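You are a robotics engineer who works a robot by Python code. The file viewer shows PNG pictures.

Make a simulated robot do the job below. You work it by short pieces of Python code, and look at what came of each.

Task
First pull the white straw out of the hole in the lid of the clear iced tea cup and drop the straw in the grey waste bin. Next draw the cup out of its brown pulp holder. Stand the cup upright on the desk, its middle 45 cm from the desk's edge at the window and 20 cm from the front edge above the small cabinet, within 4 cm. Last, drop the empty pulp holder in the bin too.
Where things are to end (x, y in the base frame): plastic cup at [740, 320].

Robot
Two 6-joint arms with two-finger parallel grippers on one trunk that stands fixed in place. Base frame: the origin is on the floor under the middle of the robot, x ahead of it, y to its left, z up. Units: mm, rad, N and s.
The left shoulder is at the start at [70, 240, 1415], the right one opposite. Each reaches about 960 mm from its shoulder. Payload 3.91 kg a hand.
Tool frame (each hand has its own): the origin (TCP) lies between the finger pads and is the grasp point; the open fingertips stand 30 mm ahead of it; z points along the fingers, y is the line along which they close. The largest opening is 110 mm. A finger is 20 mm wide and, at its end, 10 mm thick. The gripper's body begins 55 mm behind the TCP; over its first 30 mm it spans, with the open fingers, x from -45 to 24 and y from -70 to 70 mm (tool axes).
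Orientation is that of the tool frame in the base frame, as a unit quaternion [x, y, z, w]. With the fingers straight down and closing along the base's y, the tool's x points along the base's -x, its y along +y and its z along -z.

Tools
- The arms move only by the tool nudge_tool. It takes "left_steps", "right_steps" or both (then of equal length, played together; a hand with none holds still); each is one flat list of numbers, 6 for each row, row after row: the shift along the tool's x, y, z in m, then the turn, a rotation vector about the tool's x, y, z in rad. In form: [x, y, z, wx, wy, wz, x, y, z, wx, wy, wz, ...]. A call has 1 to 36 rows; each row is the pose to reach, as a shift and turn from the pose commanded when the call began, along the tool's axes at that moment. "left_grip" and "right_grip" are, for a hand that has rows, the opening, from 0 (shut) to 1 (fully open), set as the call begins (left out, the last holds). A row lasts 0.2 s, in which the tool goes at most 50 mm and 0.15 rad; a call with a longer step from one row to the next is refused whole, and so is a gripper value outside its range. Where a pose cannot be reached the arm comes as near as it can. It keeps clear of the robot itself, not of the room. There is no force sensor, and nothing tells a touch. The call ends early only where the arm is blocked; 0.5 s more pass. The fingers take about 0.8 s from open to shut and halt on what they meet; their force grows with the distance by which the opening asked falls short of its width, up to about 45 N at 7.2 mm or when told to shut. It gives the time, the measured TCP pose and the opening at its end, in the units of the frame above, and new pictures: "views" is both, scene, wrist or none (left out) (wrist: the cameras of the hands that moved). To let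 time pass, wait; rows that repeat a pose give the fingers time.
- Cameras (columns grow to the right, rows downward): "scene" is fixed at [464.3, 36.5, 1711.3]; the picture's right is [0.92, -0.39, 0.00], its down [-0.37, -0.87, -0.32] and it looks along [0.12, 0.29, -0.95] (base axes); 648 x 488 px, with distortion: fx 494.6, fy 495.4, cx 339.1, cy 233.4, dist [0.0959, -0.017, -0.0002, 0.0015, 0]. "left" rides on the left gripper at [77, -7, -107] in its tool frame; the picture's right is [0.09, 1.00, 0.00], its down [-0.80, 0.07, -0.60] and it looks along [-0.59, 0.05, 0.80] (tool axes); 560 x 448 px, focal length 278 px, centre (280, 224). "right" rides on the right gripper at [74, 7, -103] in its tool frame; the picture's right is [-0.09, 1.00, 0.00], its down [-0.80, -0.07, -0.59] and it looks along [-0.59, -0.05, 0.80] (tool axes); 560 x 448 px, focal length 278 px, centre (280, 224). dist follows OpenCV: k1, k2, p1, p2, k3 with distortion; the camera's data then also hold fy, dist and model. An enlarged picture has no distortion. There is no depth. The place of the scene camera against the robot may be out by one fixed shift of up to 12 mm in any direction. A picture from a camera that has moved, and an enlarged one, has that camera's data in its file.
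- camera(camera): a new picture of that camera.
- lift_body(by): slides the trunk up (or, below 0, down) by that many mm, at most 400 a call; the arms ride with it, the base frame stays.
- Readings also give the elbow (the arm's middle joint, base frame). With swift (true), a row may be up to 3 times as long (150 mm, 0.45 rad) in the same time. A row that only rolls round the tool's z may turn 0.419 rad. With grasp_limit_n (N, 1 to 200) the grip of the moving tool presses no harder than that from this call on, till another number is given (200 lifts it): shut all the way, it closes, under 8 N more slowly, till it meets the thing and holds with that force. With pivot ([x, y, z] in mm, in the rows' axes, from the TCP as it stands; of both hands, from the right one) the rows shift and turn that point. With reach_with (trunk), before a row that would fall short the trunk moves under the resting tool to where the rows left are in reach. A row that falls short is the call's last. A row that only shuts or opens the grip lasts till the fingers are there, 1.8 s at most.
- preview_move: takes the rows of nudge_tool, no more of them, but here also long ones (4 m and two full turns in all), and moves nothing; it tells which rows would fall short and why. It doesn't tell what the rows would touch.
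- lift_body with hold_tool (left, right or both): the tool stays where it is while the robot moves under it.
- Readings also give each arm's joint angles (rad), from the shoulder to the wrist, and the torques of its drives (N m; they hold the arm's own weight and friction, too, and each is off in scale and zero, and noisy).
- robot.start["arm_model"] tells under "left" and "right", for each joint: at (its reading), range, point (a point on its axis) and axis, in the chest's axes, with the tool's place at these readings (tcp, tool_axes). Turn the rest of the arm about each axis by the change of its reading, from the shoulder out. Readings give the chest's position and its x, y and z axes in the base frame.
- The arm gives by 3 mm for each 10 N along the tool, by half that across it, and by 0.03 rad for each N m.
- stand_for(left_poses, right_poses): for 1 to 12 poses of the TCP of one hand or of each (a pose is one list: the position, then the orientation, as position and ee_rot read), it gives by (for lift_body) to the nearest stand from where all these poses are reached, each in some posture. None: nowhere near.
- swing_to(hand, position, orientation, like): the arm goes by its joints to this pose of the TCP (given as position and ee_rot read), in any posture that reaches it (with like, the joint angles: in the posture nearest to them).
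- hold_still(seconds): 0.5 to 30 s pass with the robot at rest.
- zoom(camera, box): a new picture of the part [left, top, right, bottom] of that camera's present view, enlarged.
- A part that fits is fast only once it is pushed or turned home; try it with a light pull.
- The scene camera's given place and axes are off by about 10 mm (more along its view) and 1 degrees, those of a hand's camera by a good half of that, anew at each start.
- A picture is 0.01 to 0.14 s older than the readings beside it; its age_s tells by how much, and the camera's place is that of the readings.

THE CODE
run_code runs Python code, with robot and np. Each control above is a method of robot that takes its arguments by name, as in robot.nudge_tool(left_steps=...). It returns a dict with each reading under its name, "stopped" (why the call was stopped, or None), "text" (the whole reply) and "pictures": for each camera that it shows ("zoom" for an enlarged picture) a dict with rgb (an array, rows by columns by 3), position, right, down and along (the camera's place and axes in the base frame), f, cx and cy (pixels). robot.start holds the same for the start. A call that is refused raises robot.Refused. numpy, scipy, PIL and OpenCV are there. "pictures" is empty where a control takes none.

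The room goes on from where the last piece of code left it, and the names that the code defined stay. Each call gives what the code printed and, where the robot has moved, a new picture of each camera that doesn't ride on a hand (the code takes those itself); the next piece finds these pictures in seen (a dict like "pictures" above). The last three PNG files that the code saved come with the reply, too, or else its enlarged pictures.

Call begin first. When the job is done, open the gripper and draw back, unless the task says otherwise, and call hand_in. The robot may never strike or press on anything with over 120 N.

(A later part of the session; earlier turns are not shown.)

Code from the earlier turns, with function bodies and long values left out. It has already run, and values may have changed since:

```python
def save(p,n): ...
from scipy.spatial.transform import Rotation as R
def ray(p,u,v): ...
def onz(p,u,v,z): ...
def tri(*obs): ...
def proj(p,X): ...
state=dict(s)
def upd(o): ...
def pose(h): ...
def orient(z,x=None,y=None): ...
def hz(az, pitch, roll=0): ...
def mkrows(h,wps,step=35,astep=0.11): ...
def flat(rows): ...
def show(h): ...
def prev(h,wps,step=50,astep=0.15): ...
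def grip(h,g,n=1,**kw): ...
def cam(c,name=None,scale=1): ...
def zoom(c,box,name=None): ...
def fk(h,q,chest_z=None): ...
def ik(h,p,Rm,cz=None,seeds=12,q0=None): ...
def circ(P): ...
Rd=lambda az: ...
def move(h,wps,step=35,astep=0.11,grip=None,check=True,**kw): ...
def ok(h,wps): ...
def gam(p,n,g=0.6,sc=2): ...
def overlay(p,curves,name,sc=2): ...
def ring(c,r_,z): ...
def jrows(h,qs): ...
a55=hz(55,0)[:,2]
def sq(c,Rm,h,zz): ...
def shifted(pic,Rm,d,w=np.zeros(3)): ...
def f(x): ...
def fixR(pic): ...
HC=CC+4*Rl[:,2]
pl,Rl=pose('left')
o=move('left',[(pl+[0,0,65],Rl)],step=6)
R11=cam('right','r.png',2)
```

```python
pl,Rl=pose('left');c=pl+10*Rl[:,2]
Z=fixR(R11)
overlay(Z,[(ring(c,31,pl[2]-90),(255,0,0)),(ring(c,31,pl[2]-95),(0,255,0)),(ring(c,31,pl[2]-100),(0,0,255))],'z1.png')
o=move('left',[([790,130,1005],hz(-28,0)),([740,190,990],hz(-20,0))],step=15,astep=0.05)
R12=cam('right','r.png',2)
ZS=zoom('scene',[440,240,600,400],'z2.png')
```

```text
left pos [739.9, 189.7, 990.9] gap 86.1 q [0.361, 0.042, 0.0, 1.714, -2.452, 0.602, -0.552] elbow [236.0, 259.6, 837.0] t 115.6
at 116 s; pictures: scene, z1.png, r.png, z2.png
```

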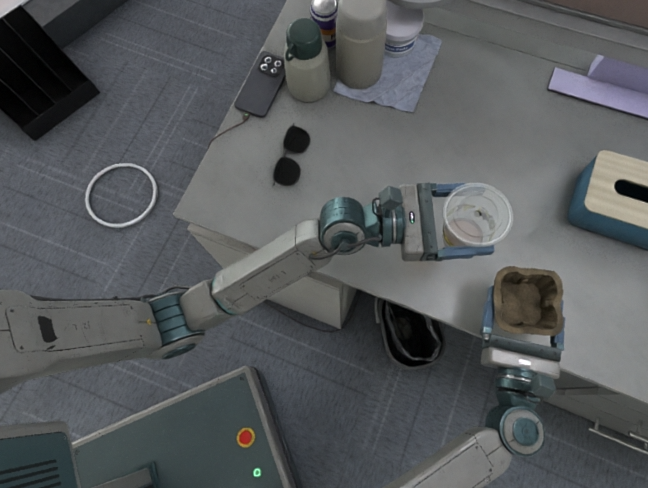

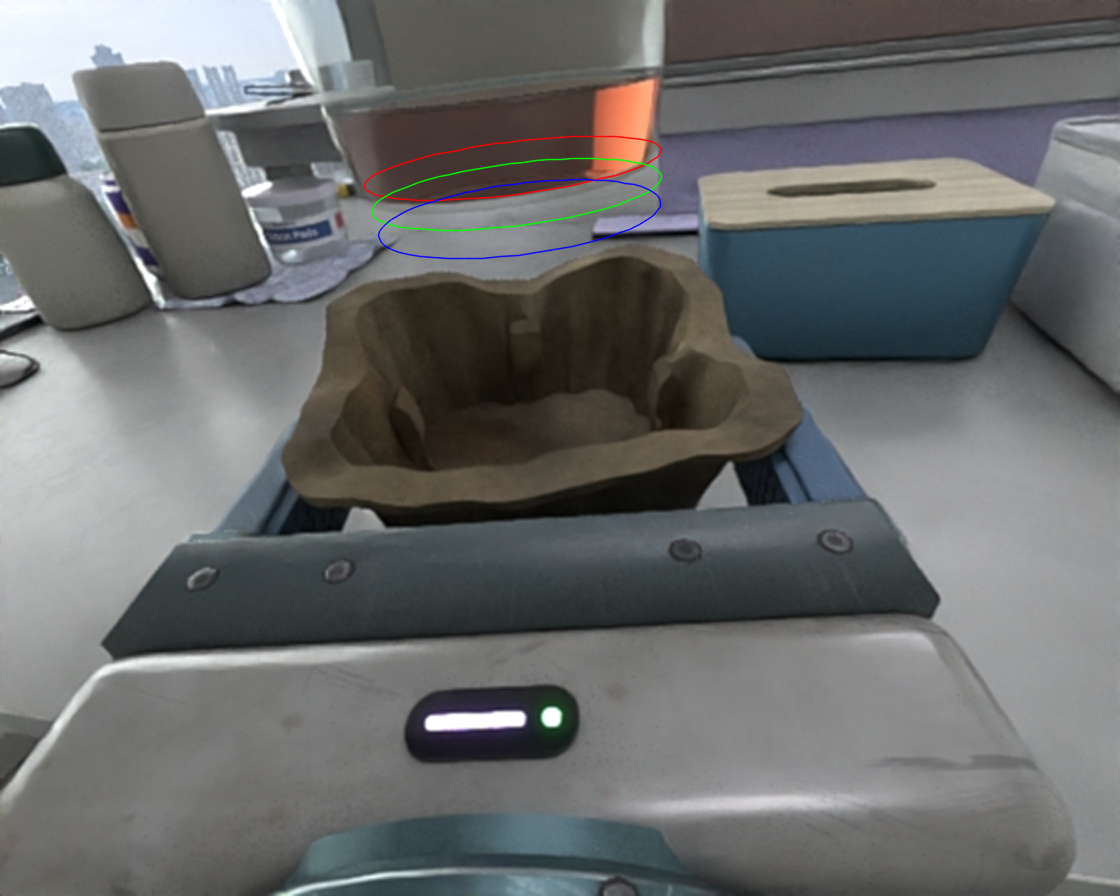

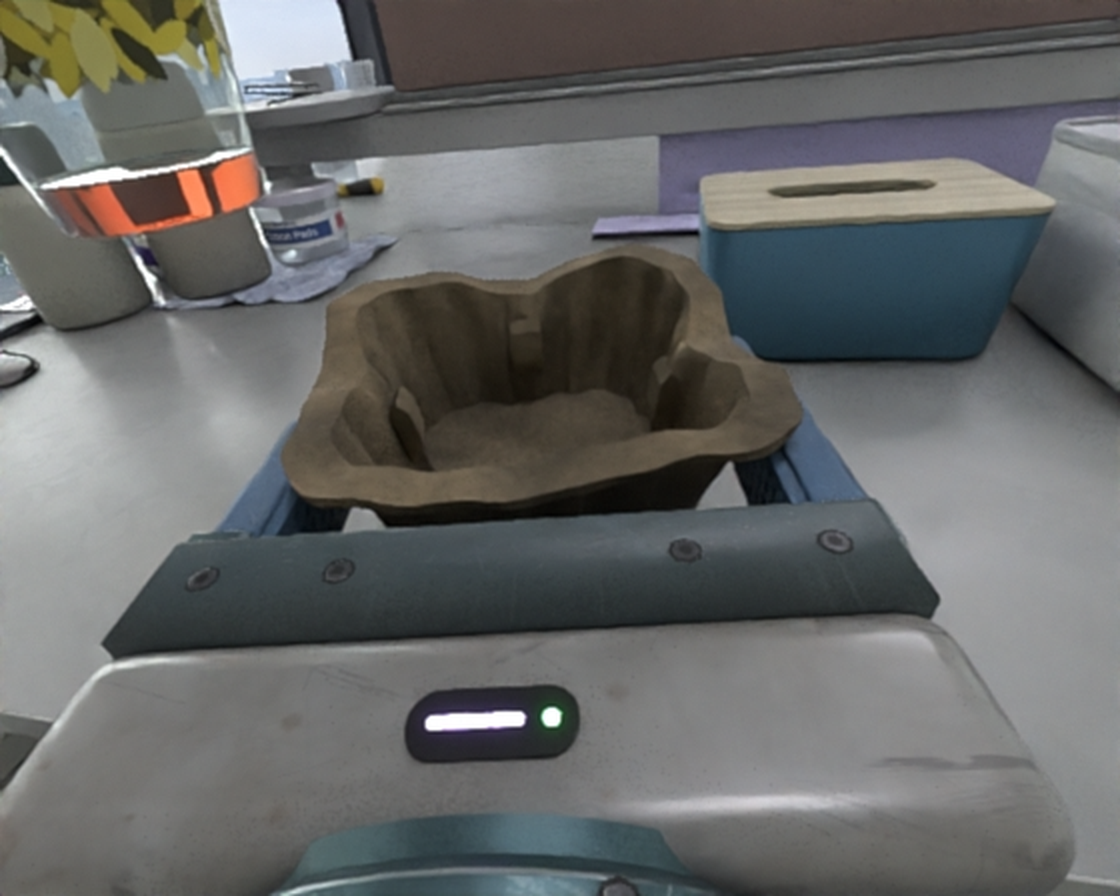

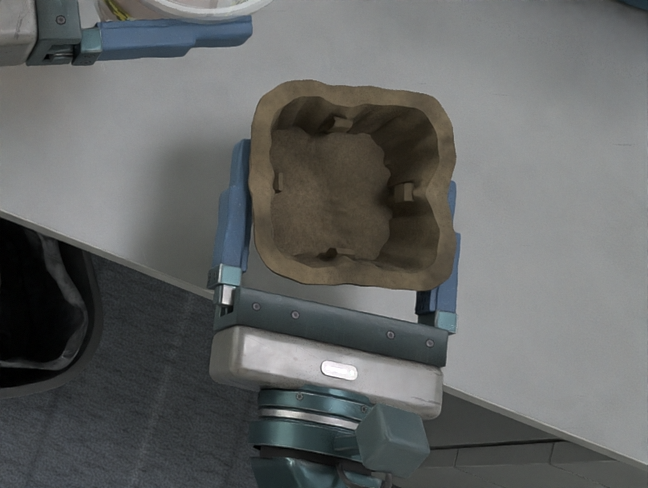

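```python
o=move('left',[([735,260,930],hz(-20,0))],step=15)
o=upd(robot.lift_body(by=80,hold_tool='left'));show('left');show('right');print(state['chest position'],o['stopped'])
Rp=hz(-18,0);TP=np.array([740,320,866.])-9*Rp[:,2]
o=move('left',[(TP+[0,0,50],Rp),(TP,Rp)],step=12)
R13=cam('right','r.png',2)
L15=cam('left','l.png',1)
```

```text
left pos [733.1, 260.7, 930.5] gap 86.1 q [0.293, 0.206, 0.0, 1.607, -2.107, 0.468, -0.777] elbow [205.8, 325.4, 834.7] t 117.6
left pos [734.4, 261.3, 928.8] gap 86.1 q [0.26, 0.178, 0.0, 1.44, -1.719, 0.391, -1.229] elbow [191.1, 311.5, 903.0] t 119.5
right pos [802.4, 43.2, 931.3] gap 97.2 q [0.674, -0.187, 0.0, 0.798, 1.504, -0.833, 1.457] elbow [337.4, -163.1, 985.2] t 119.5
[4.5, -0.1, 1289.4] None
left pos [732.8, 322.0, 866.1] gap 86.1 q [0.264, 0.258, 0.0, 1.23, -1.154, 0.407, -1.752] elbow [192.3, 344.0, 911.5] t 122.8
at 123 s; pictures: scene, r.png, l.png
```

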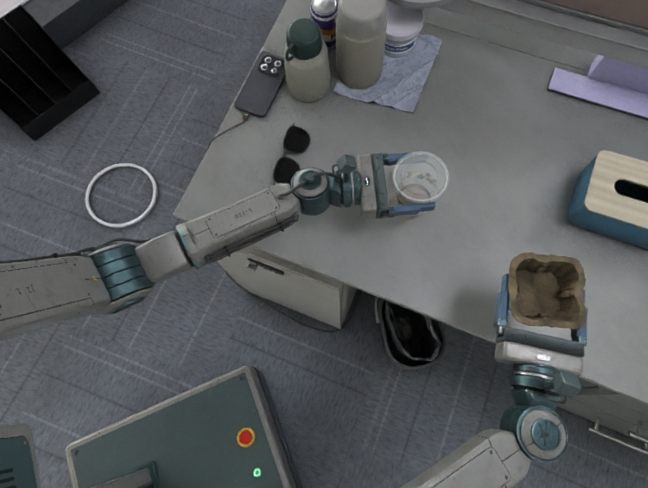

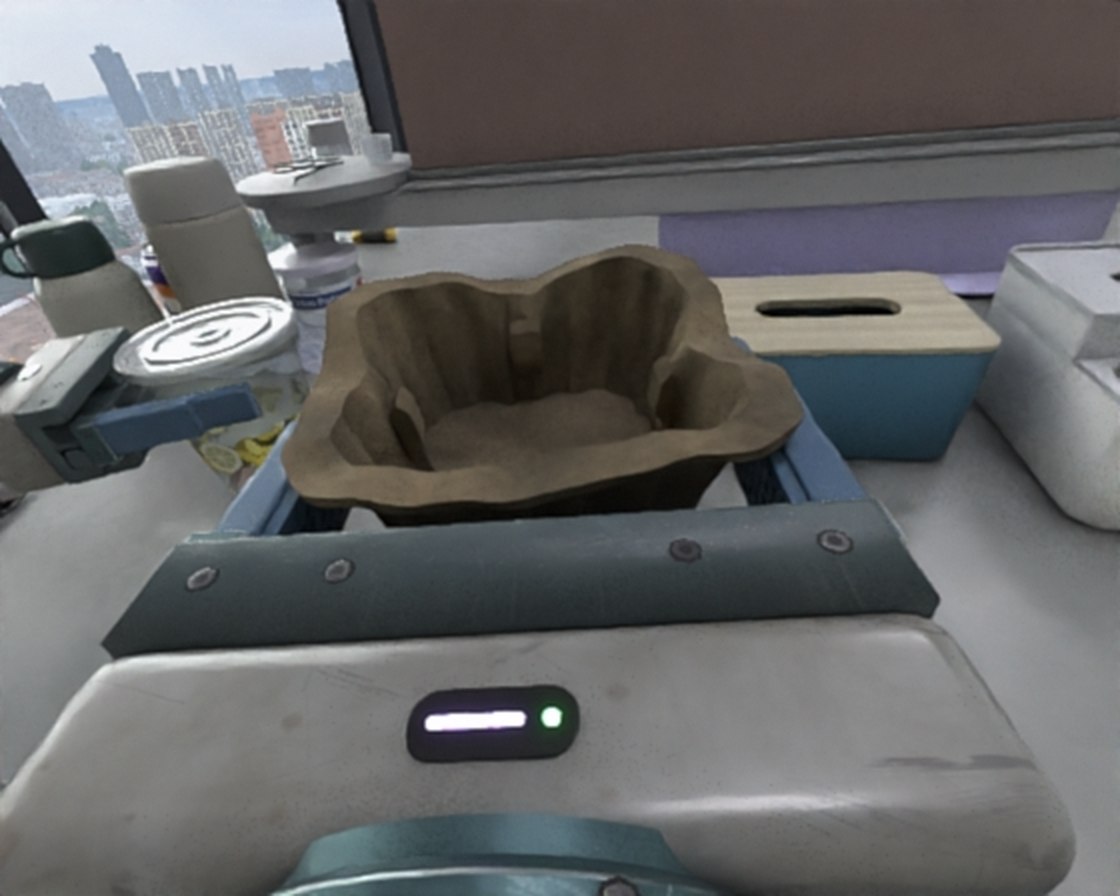

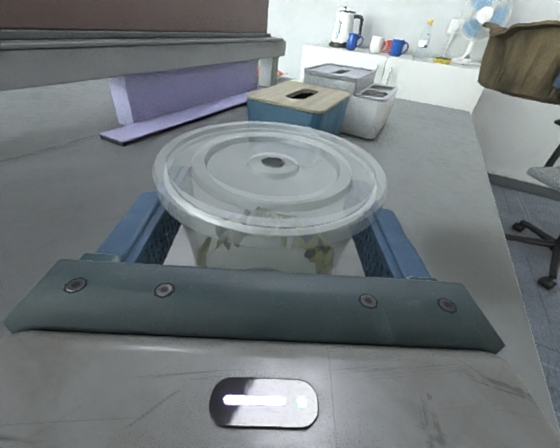

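```python
ref=L15['rgb'][150:175,250:295].astype(np.float32)
def holeshift():
    im=cam('left')['rgb'];g=im[150:176,256:290].astype(float).mean(2);w=np.clip(np.median(g)-g-12,0,None)
    yy,xx=np.mgrid[150:176,256:290];return (w*xx).sum()/w.sum(),(w*yy).sum()/w.sum()
print(holeshift())
for zz in (850,846,843,841):
    o=move('left',[(np.r_[TP[:2],zz],Rp)],step=4)
    print(zz,holeshift(),state['left_joint torques'],state['left_ee_rot'])
ZS=zoom('scene',[360,130,470,240],'z2.png')
```

```text
(np.float64(273.15458913269606), np.float64(161.8692357224231))
left pos [730.1, 321.5, 851.6] gap 86.1 q [0.265, 0.251, 0.0, 1.185, -1.07, 0.424, -1.848] elbow [193.6, 341.4, 910.4] t 124.1
850 (np.float64(272.772767190656), np.float64(161.93909721612363)) [18.75, 4.52, 0.58, 11.43, 0.2, 0.44, -0.14] [0.698, -0.11, 0.699, 0.111]
left pos [730.9, 324.1, 844.6] gap 86.1 q [0.271, 0.251, 0.0, 1.161, -1.037, 0.435, -1.888] elbow [197.4, 344.0, 912.7] t 124.9
846 (np.float64(272.3144214346712), np.float64(162.05310631938517)) [18.42, 4.65, 0.35, 11.08, 0.27, 0.49, -0.15] [0.697, -0.111, 0.699, 0.112]
left pos [732.9, 323.1, 844.4] gap 86.1 q [0.274, 0.25, 0.0, 1.155, -1.031, 0.436, -1.895] elbow [197.3, 338.6, 913.6] t 125.3
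843 (np.float64(272.5002835538752), np.float64(162.12840264650282)) [18.58, 4.47, 0.61, 11.25, 0.2, 0.52, -0.17] [0.698, -0.11, 0.699, 0.111]
left pos [731.5, 322.2, 843.4] gap 86.3 q [0.272, 0.246, 0.0, 1.154, -1.025, 0.431, -1.909] elbow [195.8, 338.9, 914.0] t 126.3
841 (np.float64(272.42507528059133), np.float64(162.03465644675606)) [14.1, 4.34, 0.17, 8.48, -0.18, 0.21, -0.09] [0.698, -0.11, 0.7, 0.108]
at 126 s; pictures: scene, z2.png
```

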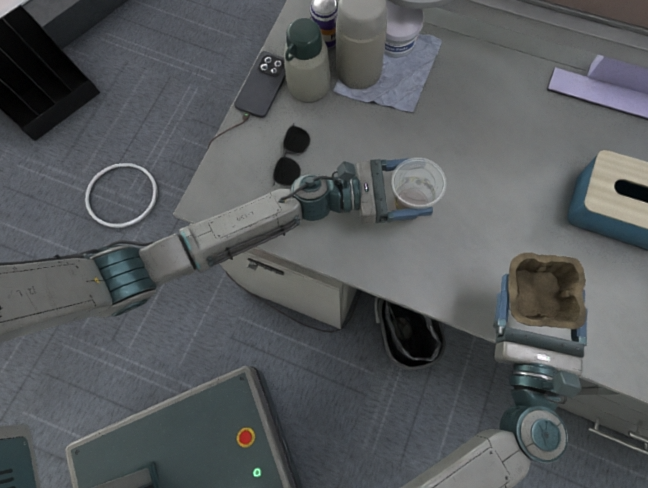

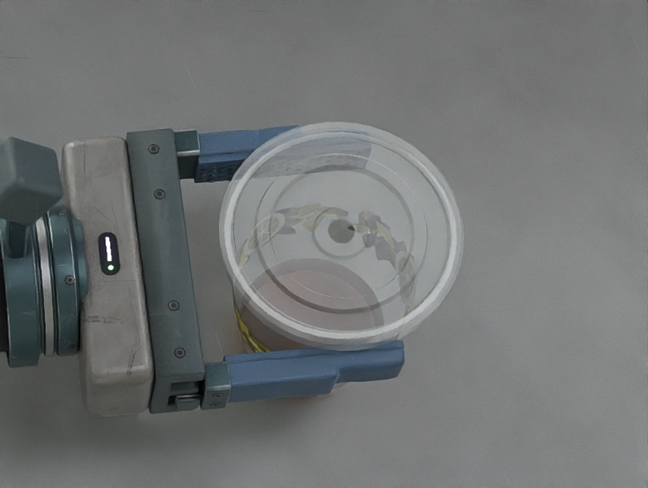

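```python
grip('left',1.0)
upd(robot.hold_still(seconds=0.5));show('left')
pl,Rl=pose('left')
o=move('left',[(pl-50*Rp[:,2]+[0,0,2],Rp),(pl-100*Rp[:,2]+[0,0,6],Rp)],step=12)
L16=cam('left','l.png',2)
ZS=zoom('scene',[360,130,470,240],'z2.png')
```

```text
left pos [730.6, 323.2, 840.4] gap 110.0 q [0.269, 0.246, 0.0, 1.154, -1.026, 0.433, -1.908] elbow [194.2, 337.1, 909.1] t 127.1
left pos [730.4, 323.2, 840.3] gap 110.0 q [0.269, 0.246, 0.0, 1.152, -1.026, 0.433, -1.909] elbow [194.2, 337.1, 909.1] t 127.6
left pos [635.7, 353.2, 847.0] gap 110.0 q [0.019, 0.363, 0.0, 1.433, -0.923, 0.375, -1.874] elbow [99.1, 385.3, 907.0] t 130.1
at 130 s; pictures: scene, l.png, z2.png
```

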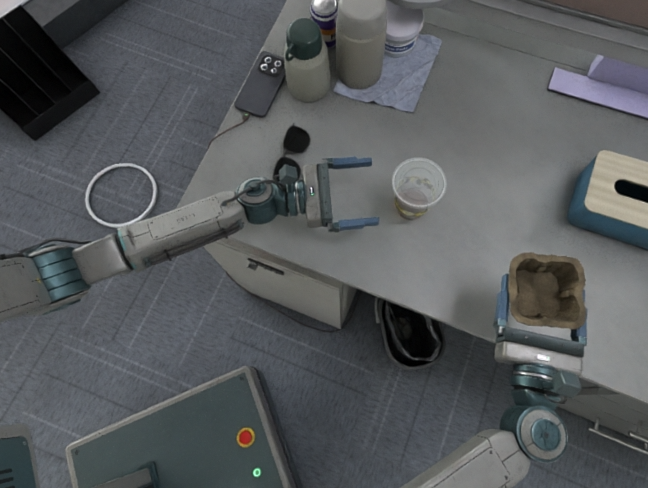

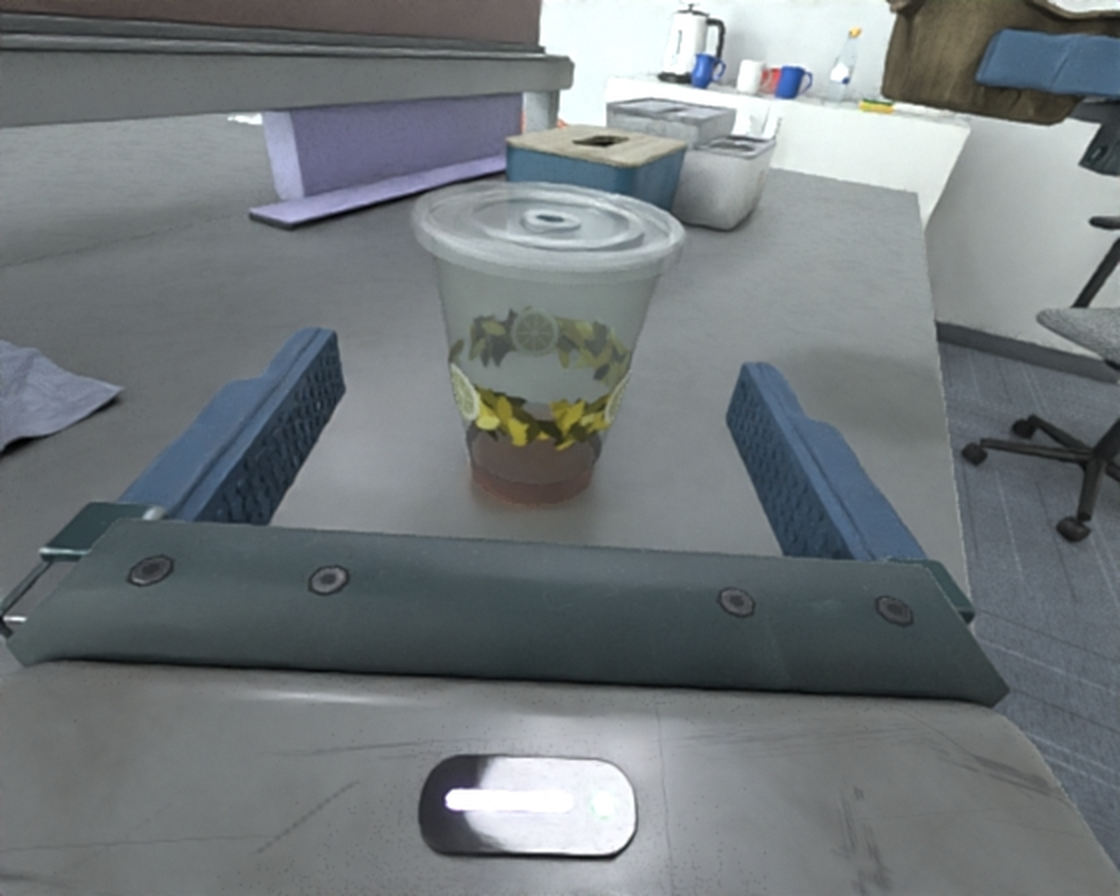

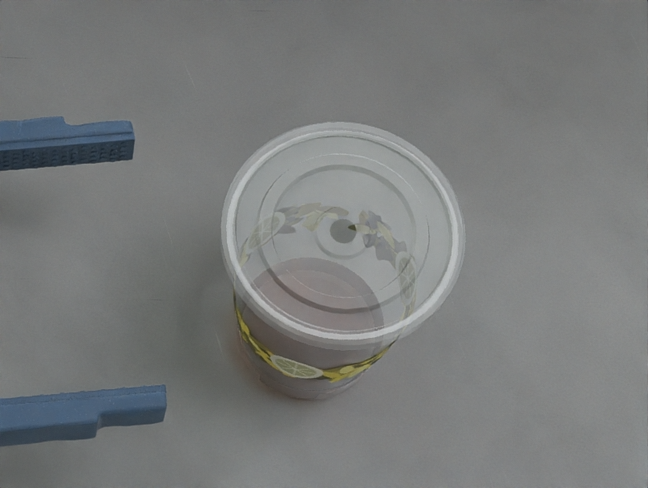

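```python
print('cup lid by scene',onz(ZS,343,231,870),' by left',onz(L16,275,109,870))
o=move('left',[([615,355,950],hz(-20,0)),([650,170,930],hz(-35,0))],step=25)
L17=cam('left','l.png',2)
ZL17=zoom('left',[190,40,450,250]);gam(ZL17,'z1.png',0.8)
```

```text
cup lid by scene [747.996 330.693 870.   ]  by left [746.074 323.127 870.   ]
left pos [649.8, 169.3, 928.7] gap 110.0 q [0.106, 0.094, 0.0, 1.646, -1.726, 0.632, -1.264] elbow [131.8, 277.4, 887.2] t 133.3
at 133 s; pictures: scene, l.png, z1.png
```

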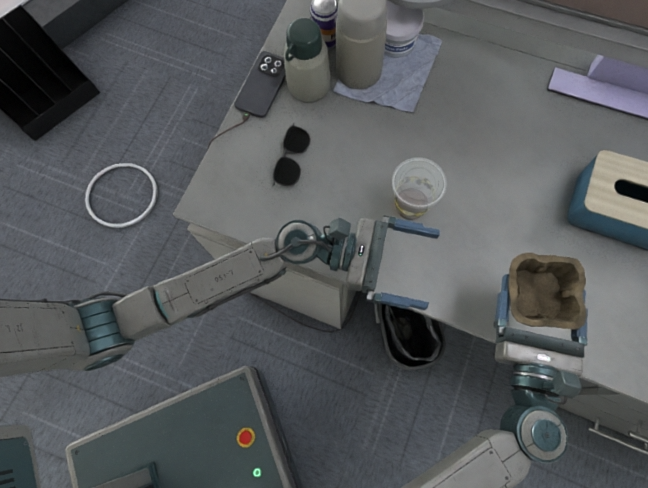

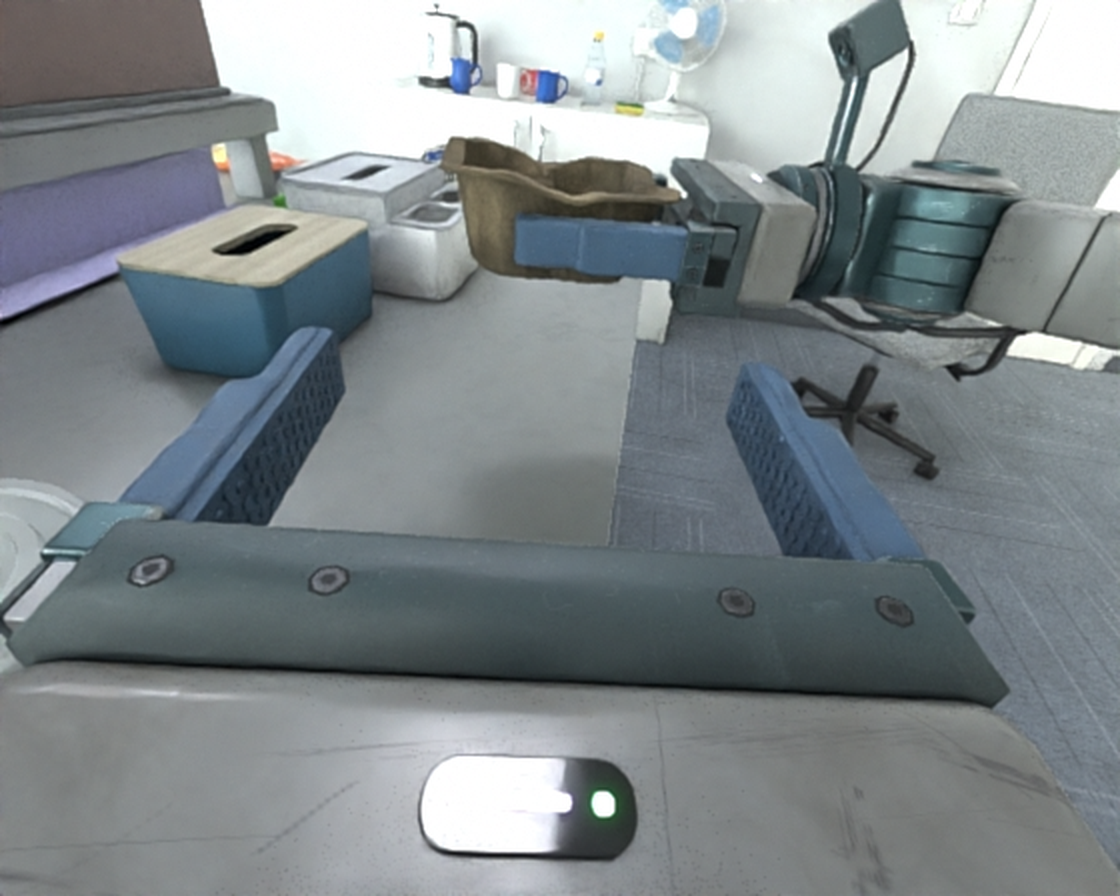

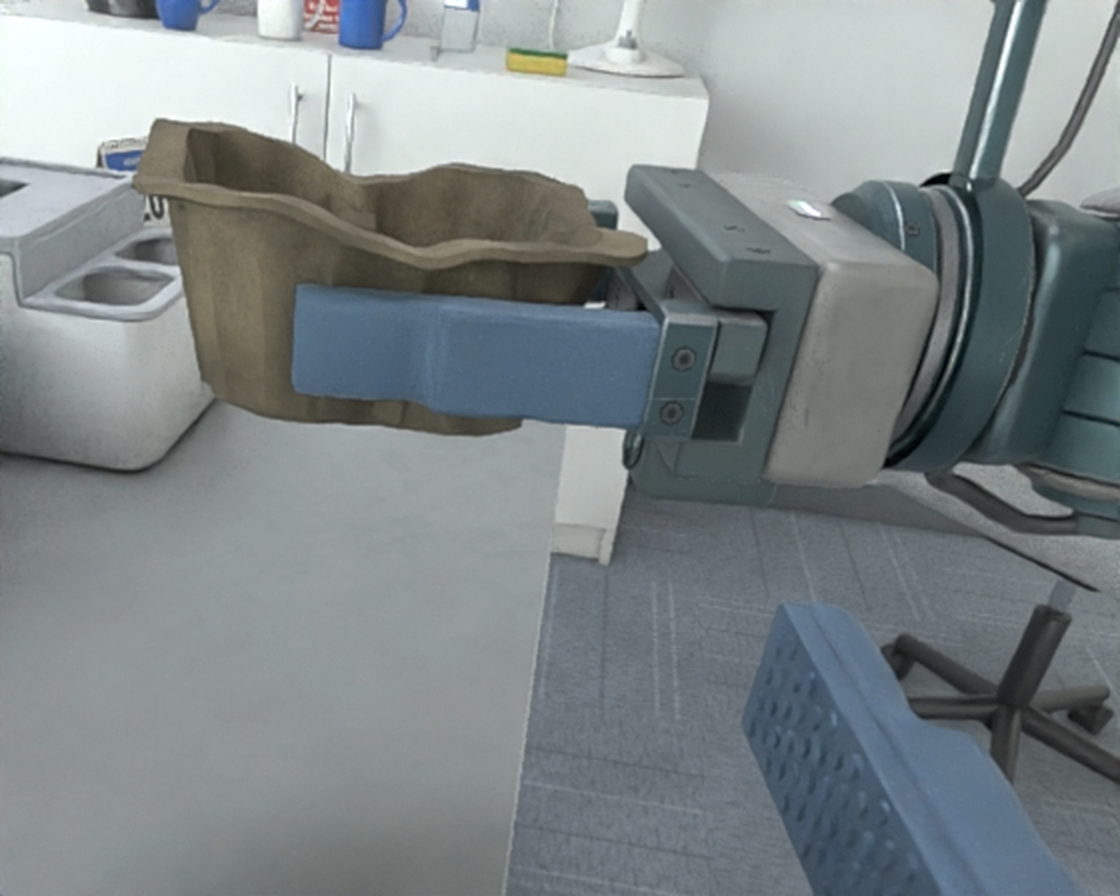

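```python
o=upd(robot.lift_body(by=-150,hold_tool='both'));show('left');show('right');print(state['chest position'],o['stopped'])
a50=hz(50,0)[:,2]
HP=np.array([830,58,0.])   # where the holder's middle is to be
TR=HP-15*a50
o=move('right',[(TR+[0,0,880],hz(50,0))],step=15)
wp=[(TR+[0,0,880],hz(50,0,-90)),(TR+[0,0,880],hz(50,0,-179.9))]
print(ok('right',wp+[(TR+[0,0,782],hz(50,0,-179.9))]))
```

```text
left pos [650.1, 169.1, 929.9] gap 110.0 q [0.227, 0.127, 0.0, 1.936, -2.142, 0.787, -0.675] elbow [179.8, 295.0, 750.2] t 136.2
right pos [804.0, 42.6, 934.2] gap 97.2 q [0.698, -0.222, 0.0, 1.164, 1.152, -0.904, 1.957] elbow [345.5, -150.3, 848.1] t 136.2
[3.4, 2.0, 1141.0] None
right pos [818.3, 47.3, 879.1] gap 97.2 q [0.682, -0.232, 0.0, 1.037, 1.223, -0.764, 1.801] elbow [337.7, -146.1, 844.6] t 137.5
right hand would fall short: row 12, 13 (row 12: joint 6 at its end (1 is at the shoulder); short by 1.0 mm and 1.902 rad; another posture of the arm reaches the last pose; with reach_with the robot looks for a place from which the rows are in reach)
at 138 s; pictures: scene
```

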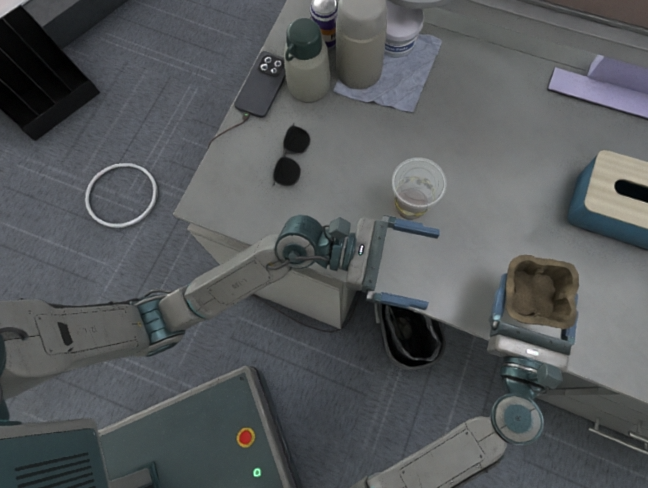

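```python
o=move('right',[(TR+[0,0,880],hz(50,0,-90))],astep=0.1)
L18=cam('left','l0.png',1)
if 90<state['right_finger_gap']<100:
    o=move('right',[(TR+[0,0,880],hz(50,0,-180))],astep=0.1)
L19=cam('left','l.png',2)
ZS=zoom('scene',[440,220,620,400],'z2.png')
```

```text
right pos [820.2, 45.1, 879.0] gap 97.2 q [0.691, -0.229, 0.0, 1.025, 1.232, -0.768, 0.225] elbow [340.1, -146.6, 846.2] t 141.2
right pos [820.2, 45.4, 881.6] gap 97.1 q [0.696, -0.229, 0.0, 1.018, 1.241, -0.768, -1.361] elbow [341.7, -146.0, 846.6] t 145.0
at 145 s; pictures: scene, l0.png, l.png, z2.png
```

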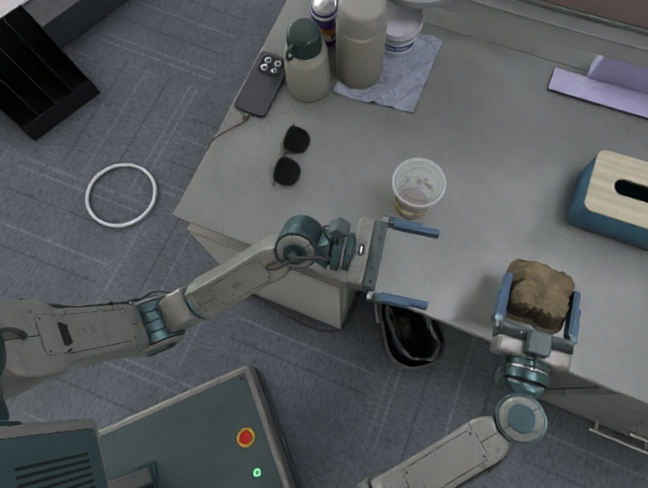

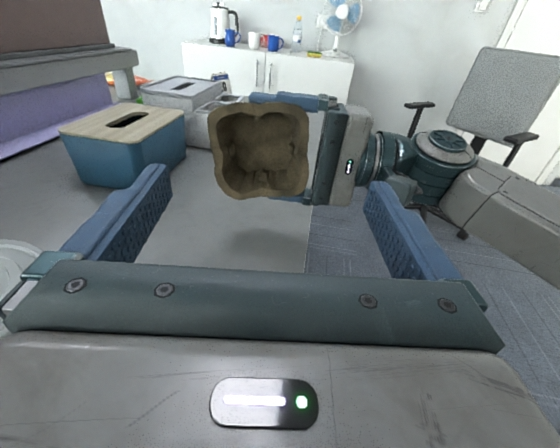

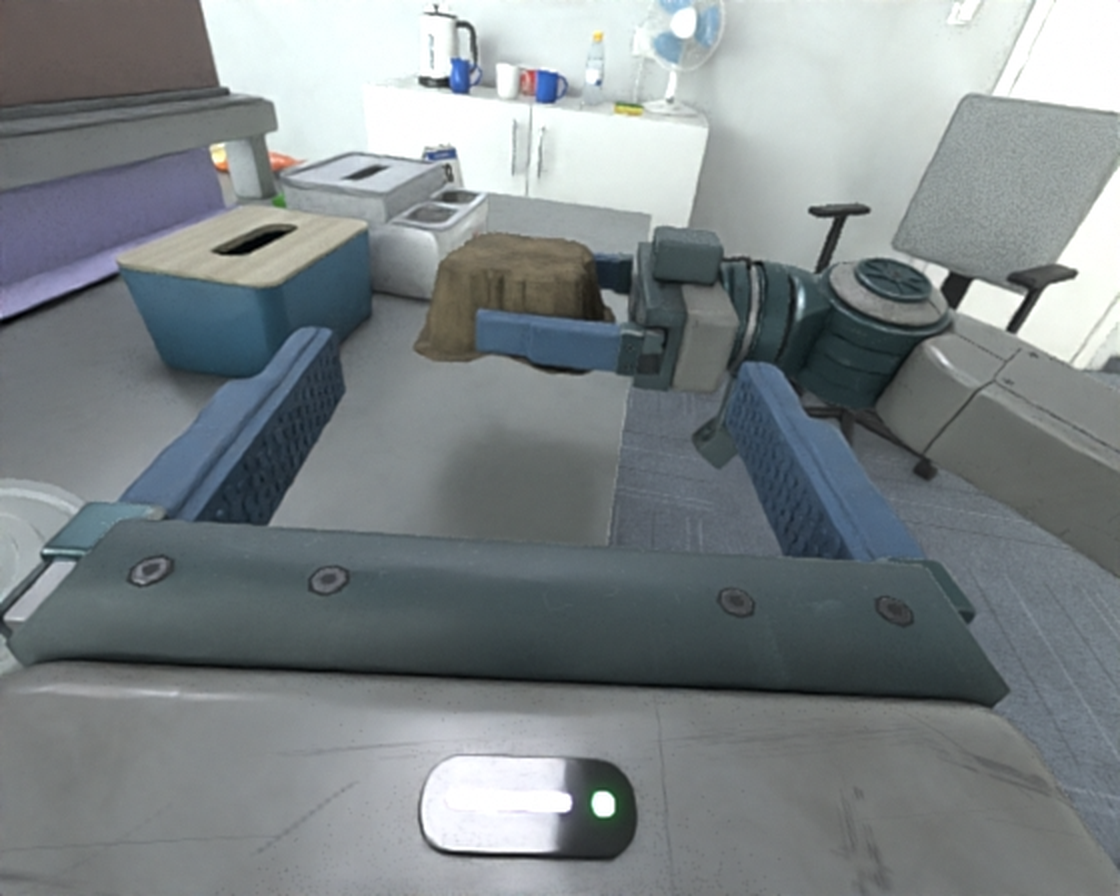

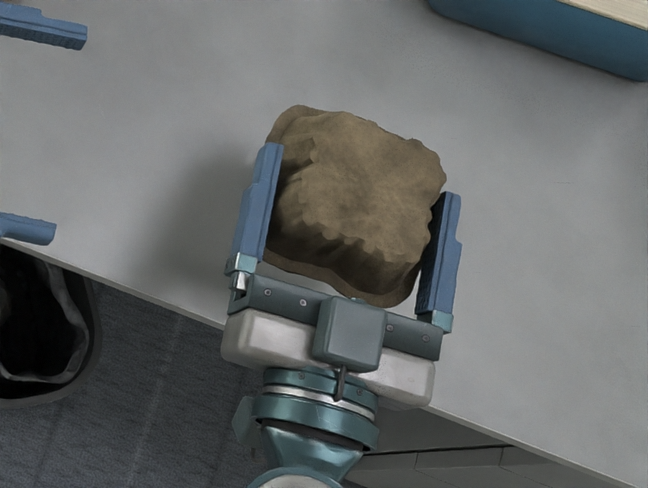

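```python
xl=np.array([0,4.2,1.5])
def fixL(pic): return shifted(pic,pose('left')[1],xl)
for uv in [(315,192),(305.5,272),(325,108)]:
    X=onz(fixL(L19),*uv,750);print(X,X[0]+X[1])
o=move('right',[(TR+[0,0,805],hz(50,0,180))],step=12)
ZL=zoom('left',[190,120,400,288]);gam(ZL,'z1.png',0.8)
gam(cam('right'),'r.png',0.8)
```

```text
[ 888.458 -106.837  750.   ] 781.6217756734463
[737.202  41.444 750.   ] 778.6463337168626
[1357.085 -566.376  750.   ] 790.7095061354944
right pos [821.9, 47.7, 804.0] gap 97.1 q [0.693, -0.211, 0.0, 0.81, 1.473, -0.726, -1.653] elbow [340.7, -153.3, 846.5] t 146.9
at 147 s; pictures: scene, z1.png, r.png
```

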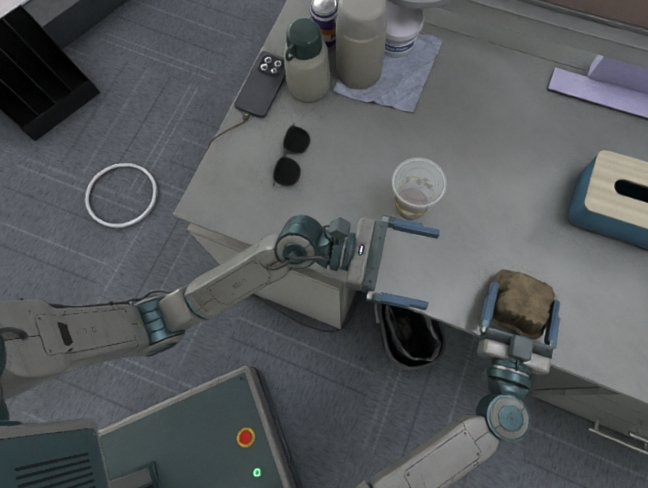

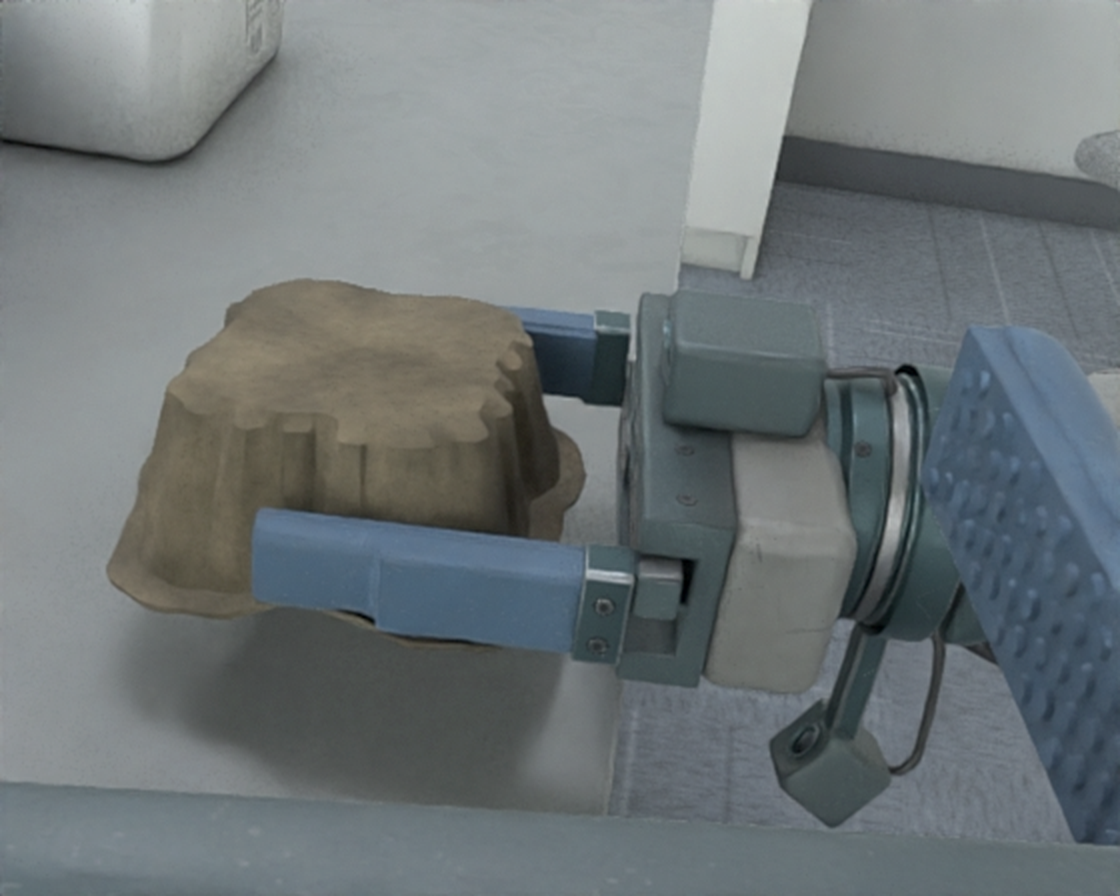

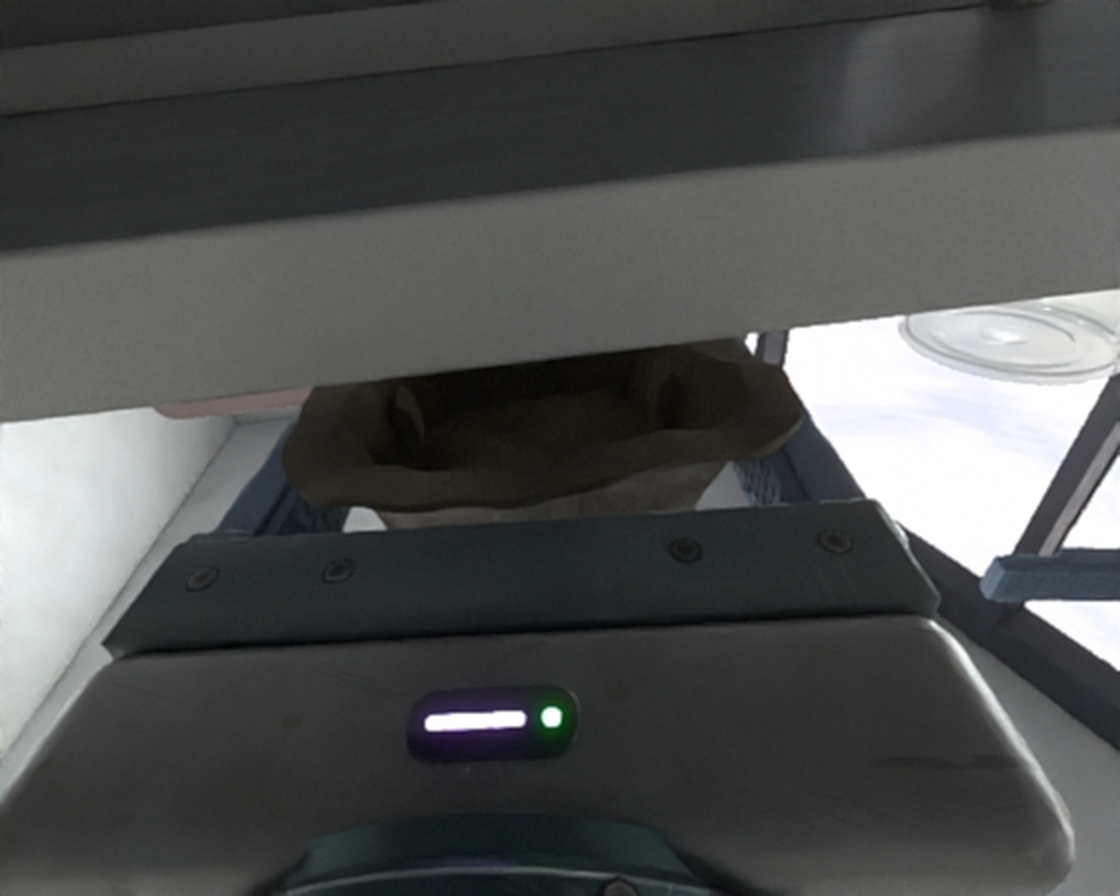

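```python
o=move('right',[(TR+[0,0,782],hz(50,0,180))],step=5)
print(state['right_joint torques'])
ZL=zoom('left',[190,120,400,288]);gam(ZL,'z0.png',0.8,1)
grip('right',1.0)
upd(robot.hold_still(seconds=0.7))
ZL=zoom('left',[190,120,400,288]);gam(ZL,'z1.png',0.8,1)
ZS=zoom('scene',[440,220,620,400],'z2.png')
```

```text
right pos [819.1, 45.3, 782.0] gap 97.1 q [0.707, -0.202, 0.0, 0.728, 1.559, -0.735, -1.765] elbow [343.6, -155.8, 846.8] t 148.4
[24.41, -4.99, -0.95, 8.68, 0.83, -0.33, 0.02]
right pos [818.9, 45.4, 782.2] gap 110.3 q [0.707, -0.202, 0.0, 0.73, 1.555, -0.735, -1.761] elbow [343.6, -155.8, 846.8] t 149.2
at 150 s; pictures: scene, z0.png, z1.png, z2.png
```

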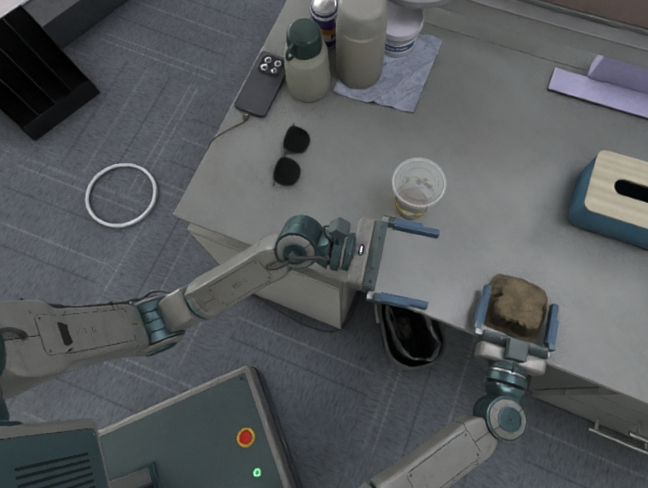

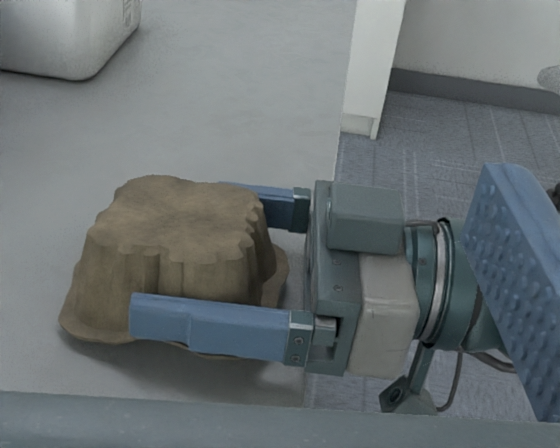

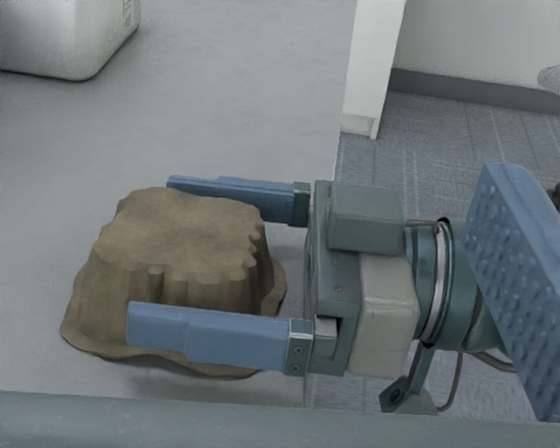

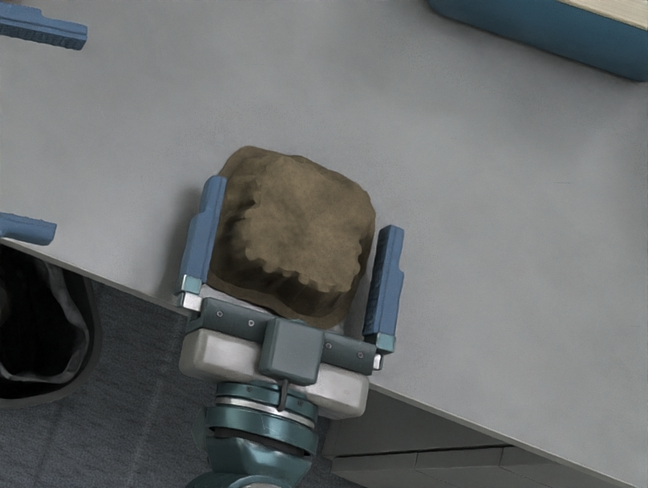

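```python
pr,Rr=pose('right')
o=move('right',[(pr-30*a50+[0,0,6],hz(50,0,180)),(pr-110*a50+[0,0,12],hz(50,0,180))],step=12)
o=move('right',[([620,-200,830],hz(55,5,180))],step=30)
ZL=zoom('left',[170,130,350,274]);gam(ZL,'z1.png',0.8)
ZS=zoom('scene',[460,250,580,370],'z2.png')
for cz in (1141,1080):
  for az,pi in [(-40,90),(-40,80),(-40,70),(-40,60)]:
    for ro in (0,180):
      so=ik('left',np.array([828,60,805.]),hz(az,pi,ro),cz,seeds=5);print(cz,az,pi,ro,so[:2],[np.round(fk('left',q,cz)[2][3]).tolist() for q in so[:1]])
```

```text
right pos [748.5, -35.8, 793.4] gap 110.3 q [0.443, -0.105, 0.0, 1.22, 1.391, -0.836, -1.447] elbow [261.5, -198.4, 782.8] t 152.7
right pos [619.4, -201.8, 830.1] gap 110.3 q [0.176, 0.309, 0.0, 1.698, 1.576, -0.979, -1.145] elbow [158.5, -363.7, 761.8] t 154.8
1141 -40 90 0 [] []
1141 -40 90 180 [] []
1141 -40 80 0 [] []
1141 -40 80 180 [] []
1141 -40 70 0 [] []
1141 -40 70 180 [] []
1141 -40 60 0 [] []
1141 -40 60 180 [] []
1080 -40 90 0 [] []
1080 -40 90 180 [] []
1080 -40 80 0 [] []
1080 -40 80 180 [] []
1080 -40 70 0 [] []
1080 -40 70 180 [] []
1080 -40 60 0 [] []
1080 -40 60 180 [] []
at 155 s; pictures: scene, z1.png, z2.png
```

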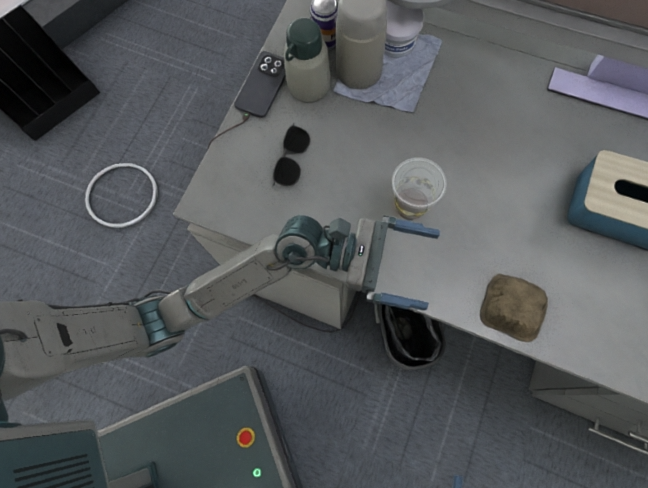

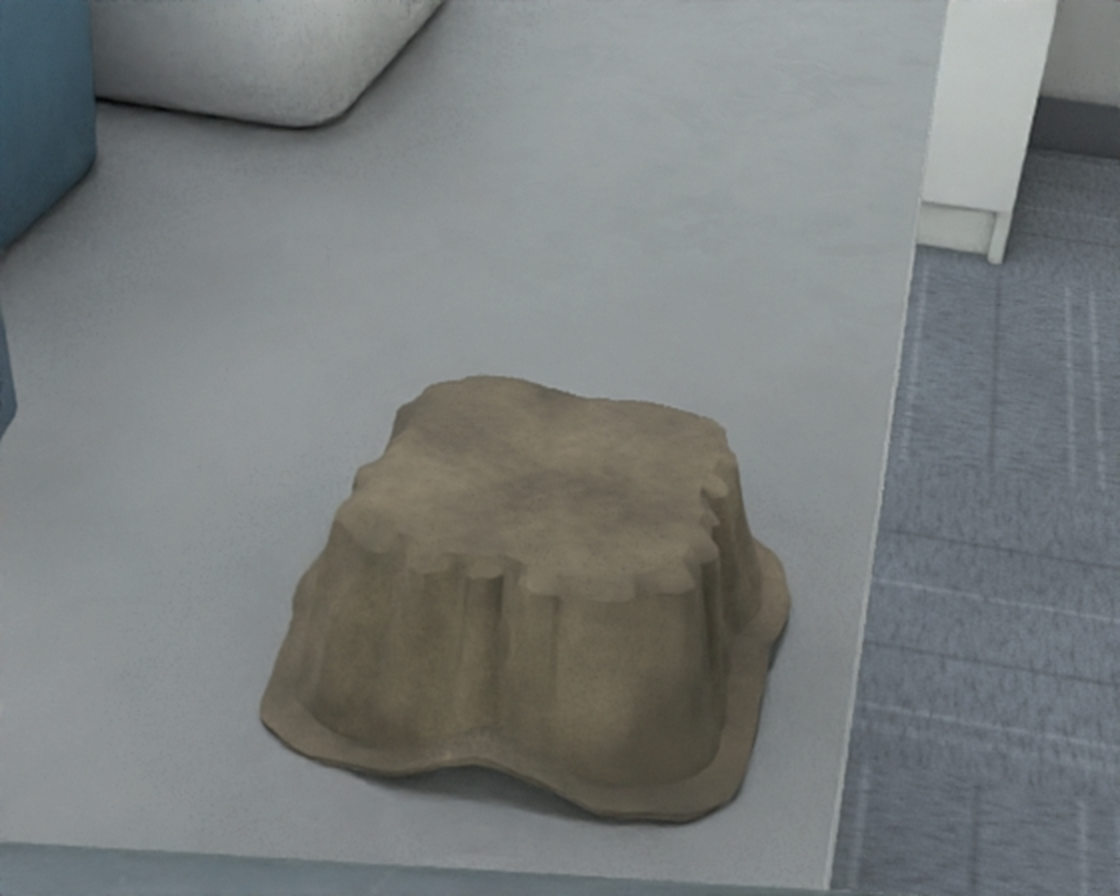

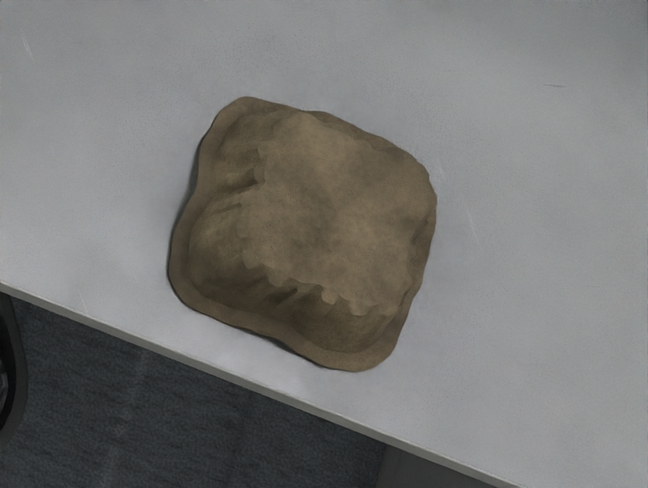

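```python
Z=fixL(ZL)
top=np.array([onz(Z,u/2,v/2,799) for u,v in [(345,530),(690,590),(725,435),(440,385)]]);print(top,top.mean(0))
print([onz(Z,u/2,v/2,752).round() for u,v in [(262,720),(725,810),(790,590)]])
print('scene',[onz(ZS,u,v,752).round() for u,v in [(240,97),(175,295),(375,368)]],onz(ZS,340,220,799))
p_=np.array([828,60,805.])
for az,pi,ro in [(-40,60,0),(-40,60,180),(-40,45,0),(-40,45,180),(50,60,0),(-40,70,180),(-40,90,180)]:
    so=ik('left',p_,hz(az,pi,ro),1141,seeds=20);print(az,pi,ro,so[:2])
    print(robot.stand_for(left_poses=[list(p_)+list(R.from_matrix(hz(az,pi,ro)).as_quat())])['text'])
```

```text
[[834.731 103.499 799.   ]
 [783.64   52.297 799.   ]
 [828.518  10.404 799.   ]
 [877.501  57.831 799.   ]] [831.097  56.008 799.   ]
[array([839., 123., 752.]), array([765.,  51., 752.]), array([821., -10., 752.])]
scene [array([844., 134., 752.]), array([771.,  62., 752.]), array([840.,  -4., 752.])] [840.003  61.77  799.   ]
-40 60 0 [array([ 0.915, -0.179,  0.   ,  0.866,  0.175, -1.346,  2.561])]
by: -100.0
-40 60 180 [array([ 0.915, -0.179,  0.   ,  0.866,  0.174, -1.346, -0.581])]
by: -100.0
-40 45 0 [array([ 0.791, -0.15 ,  0.   ,  1.021, -2.789,  1.173, -0.655]), array([ 0.791, -0.15 ,  0.   ,  1.022,  0.353, -1.173,  2.487])]
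by: -200.0
-40 45 180 [array([ 0.791, -0.151,  0.   ,  1.021, -2.789,  1.173,  2.487]), array([ 0.791, -0.151,  0.   ,  1.022,  0.352, -1.173, -0.655])]
by: -200.0
50 60 0 [array([ 1.112, -0.344,  0.   ,  0.437,  2.502,  1.382,  1.23 ]), array([ 1.111, -0.344,  0.   ,  0.44 , -0.64 , -1.383, -1.913])]
by: None
-40 70 180 [array([ 1.022, -0.197,  0.   ,  0.692,  0.079, -1.422, -0.545])]
by: -100.0
-40 90 180 []
by: None
at 155 s; pictures: scene
```

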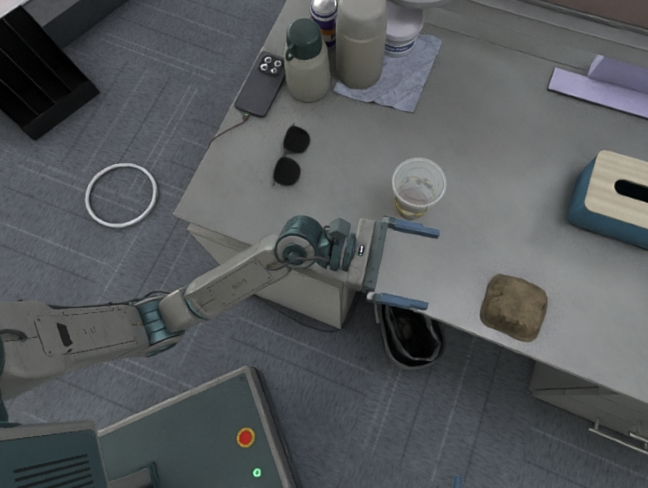

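```python
o=upd(robot.lift_body(by=170));show('left')
Rg=hz(-44,72,180);dg=hz(-44,0)[:,2]
GP=np.array([831,56,803.5])-4*dg
pre=GP-90*Rg[:,2]
tgt=pre+[0,0,230]
so=ik('left',tgt,Rg,seeds=1,q0=[1.02,-0.2,0,0.7,0.08,-1.42,-0.55]);print(tgt,so)
o=upd(robot.swing_to(hand='left',position=[float(x) for x in tgt],orientation=[float(x) for x in R.from_matrix(Rg).as_quat()],like=[float(x) for x in so[0]]));show('left');print(o['stopped'],state['chest position'])
```

```text
left pos [649.6, 167.9, 1099.6] gap 110.0 q [0.225, 0.127, 0.0, 1.93, -2.14, 0.785, -0.682] elbow [178.7, 291.6, 917.6] t 157.3
[ 808.117   78.098 1119.095] [array([ 1.115, -0.187,  0.   ,  0.926,  0.1  , -1.788, -0.576])]
left pos [807.5, 78.6, 1119.5] gap 110.0 q [1.103, -0.192, 0.0, 0.963, 0.093, -1.808, -0.574] elbow [436.1, 161.2, 1146.8] t 162.1
None [4.3, -1.9, 1309.9]
at 162 s; pictures: scene
```

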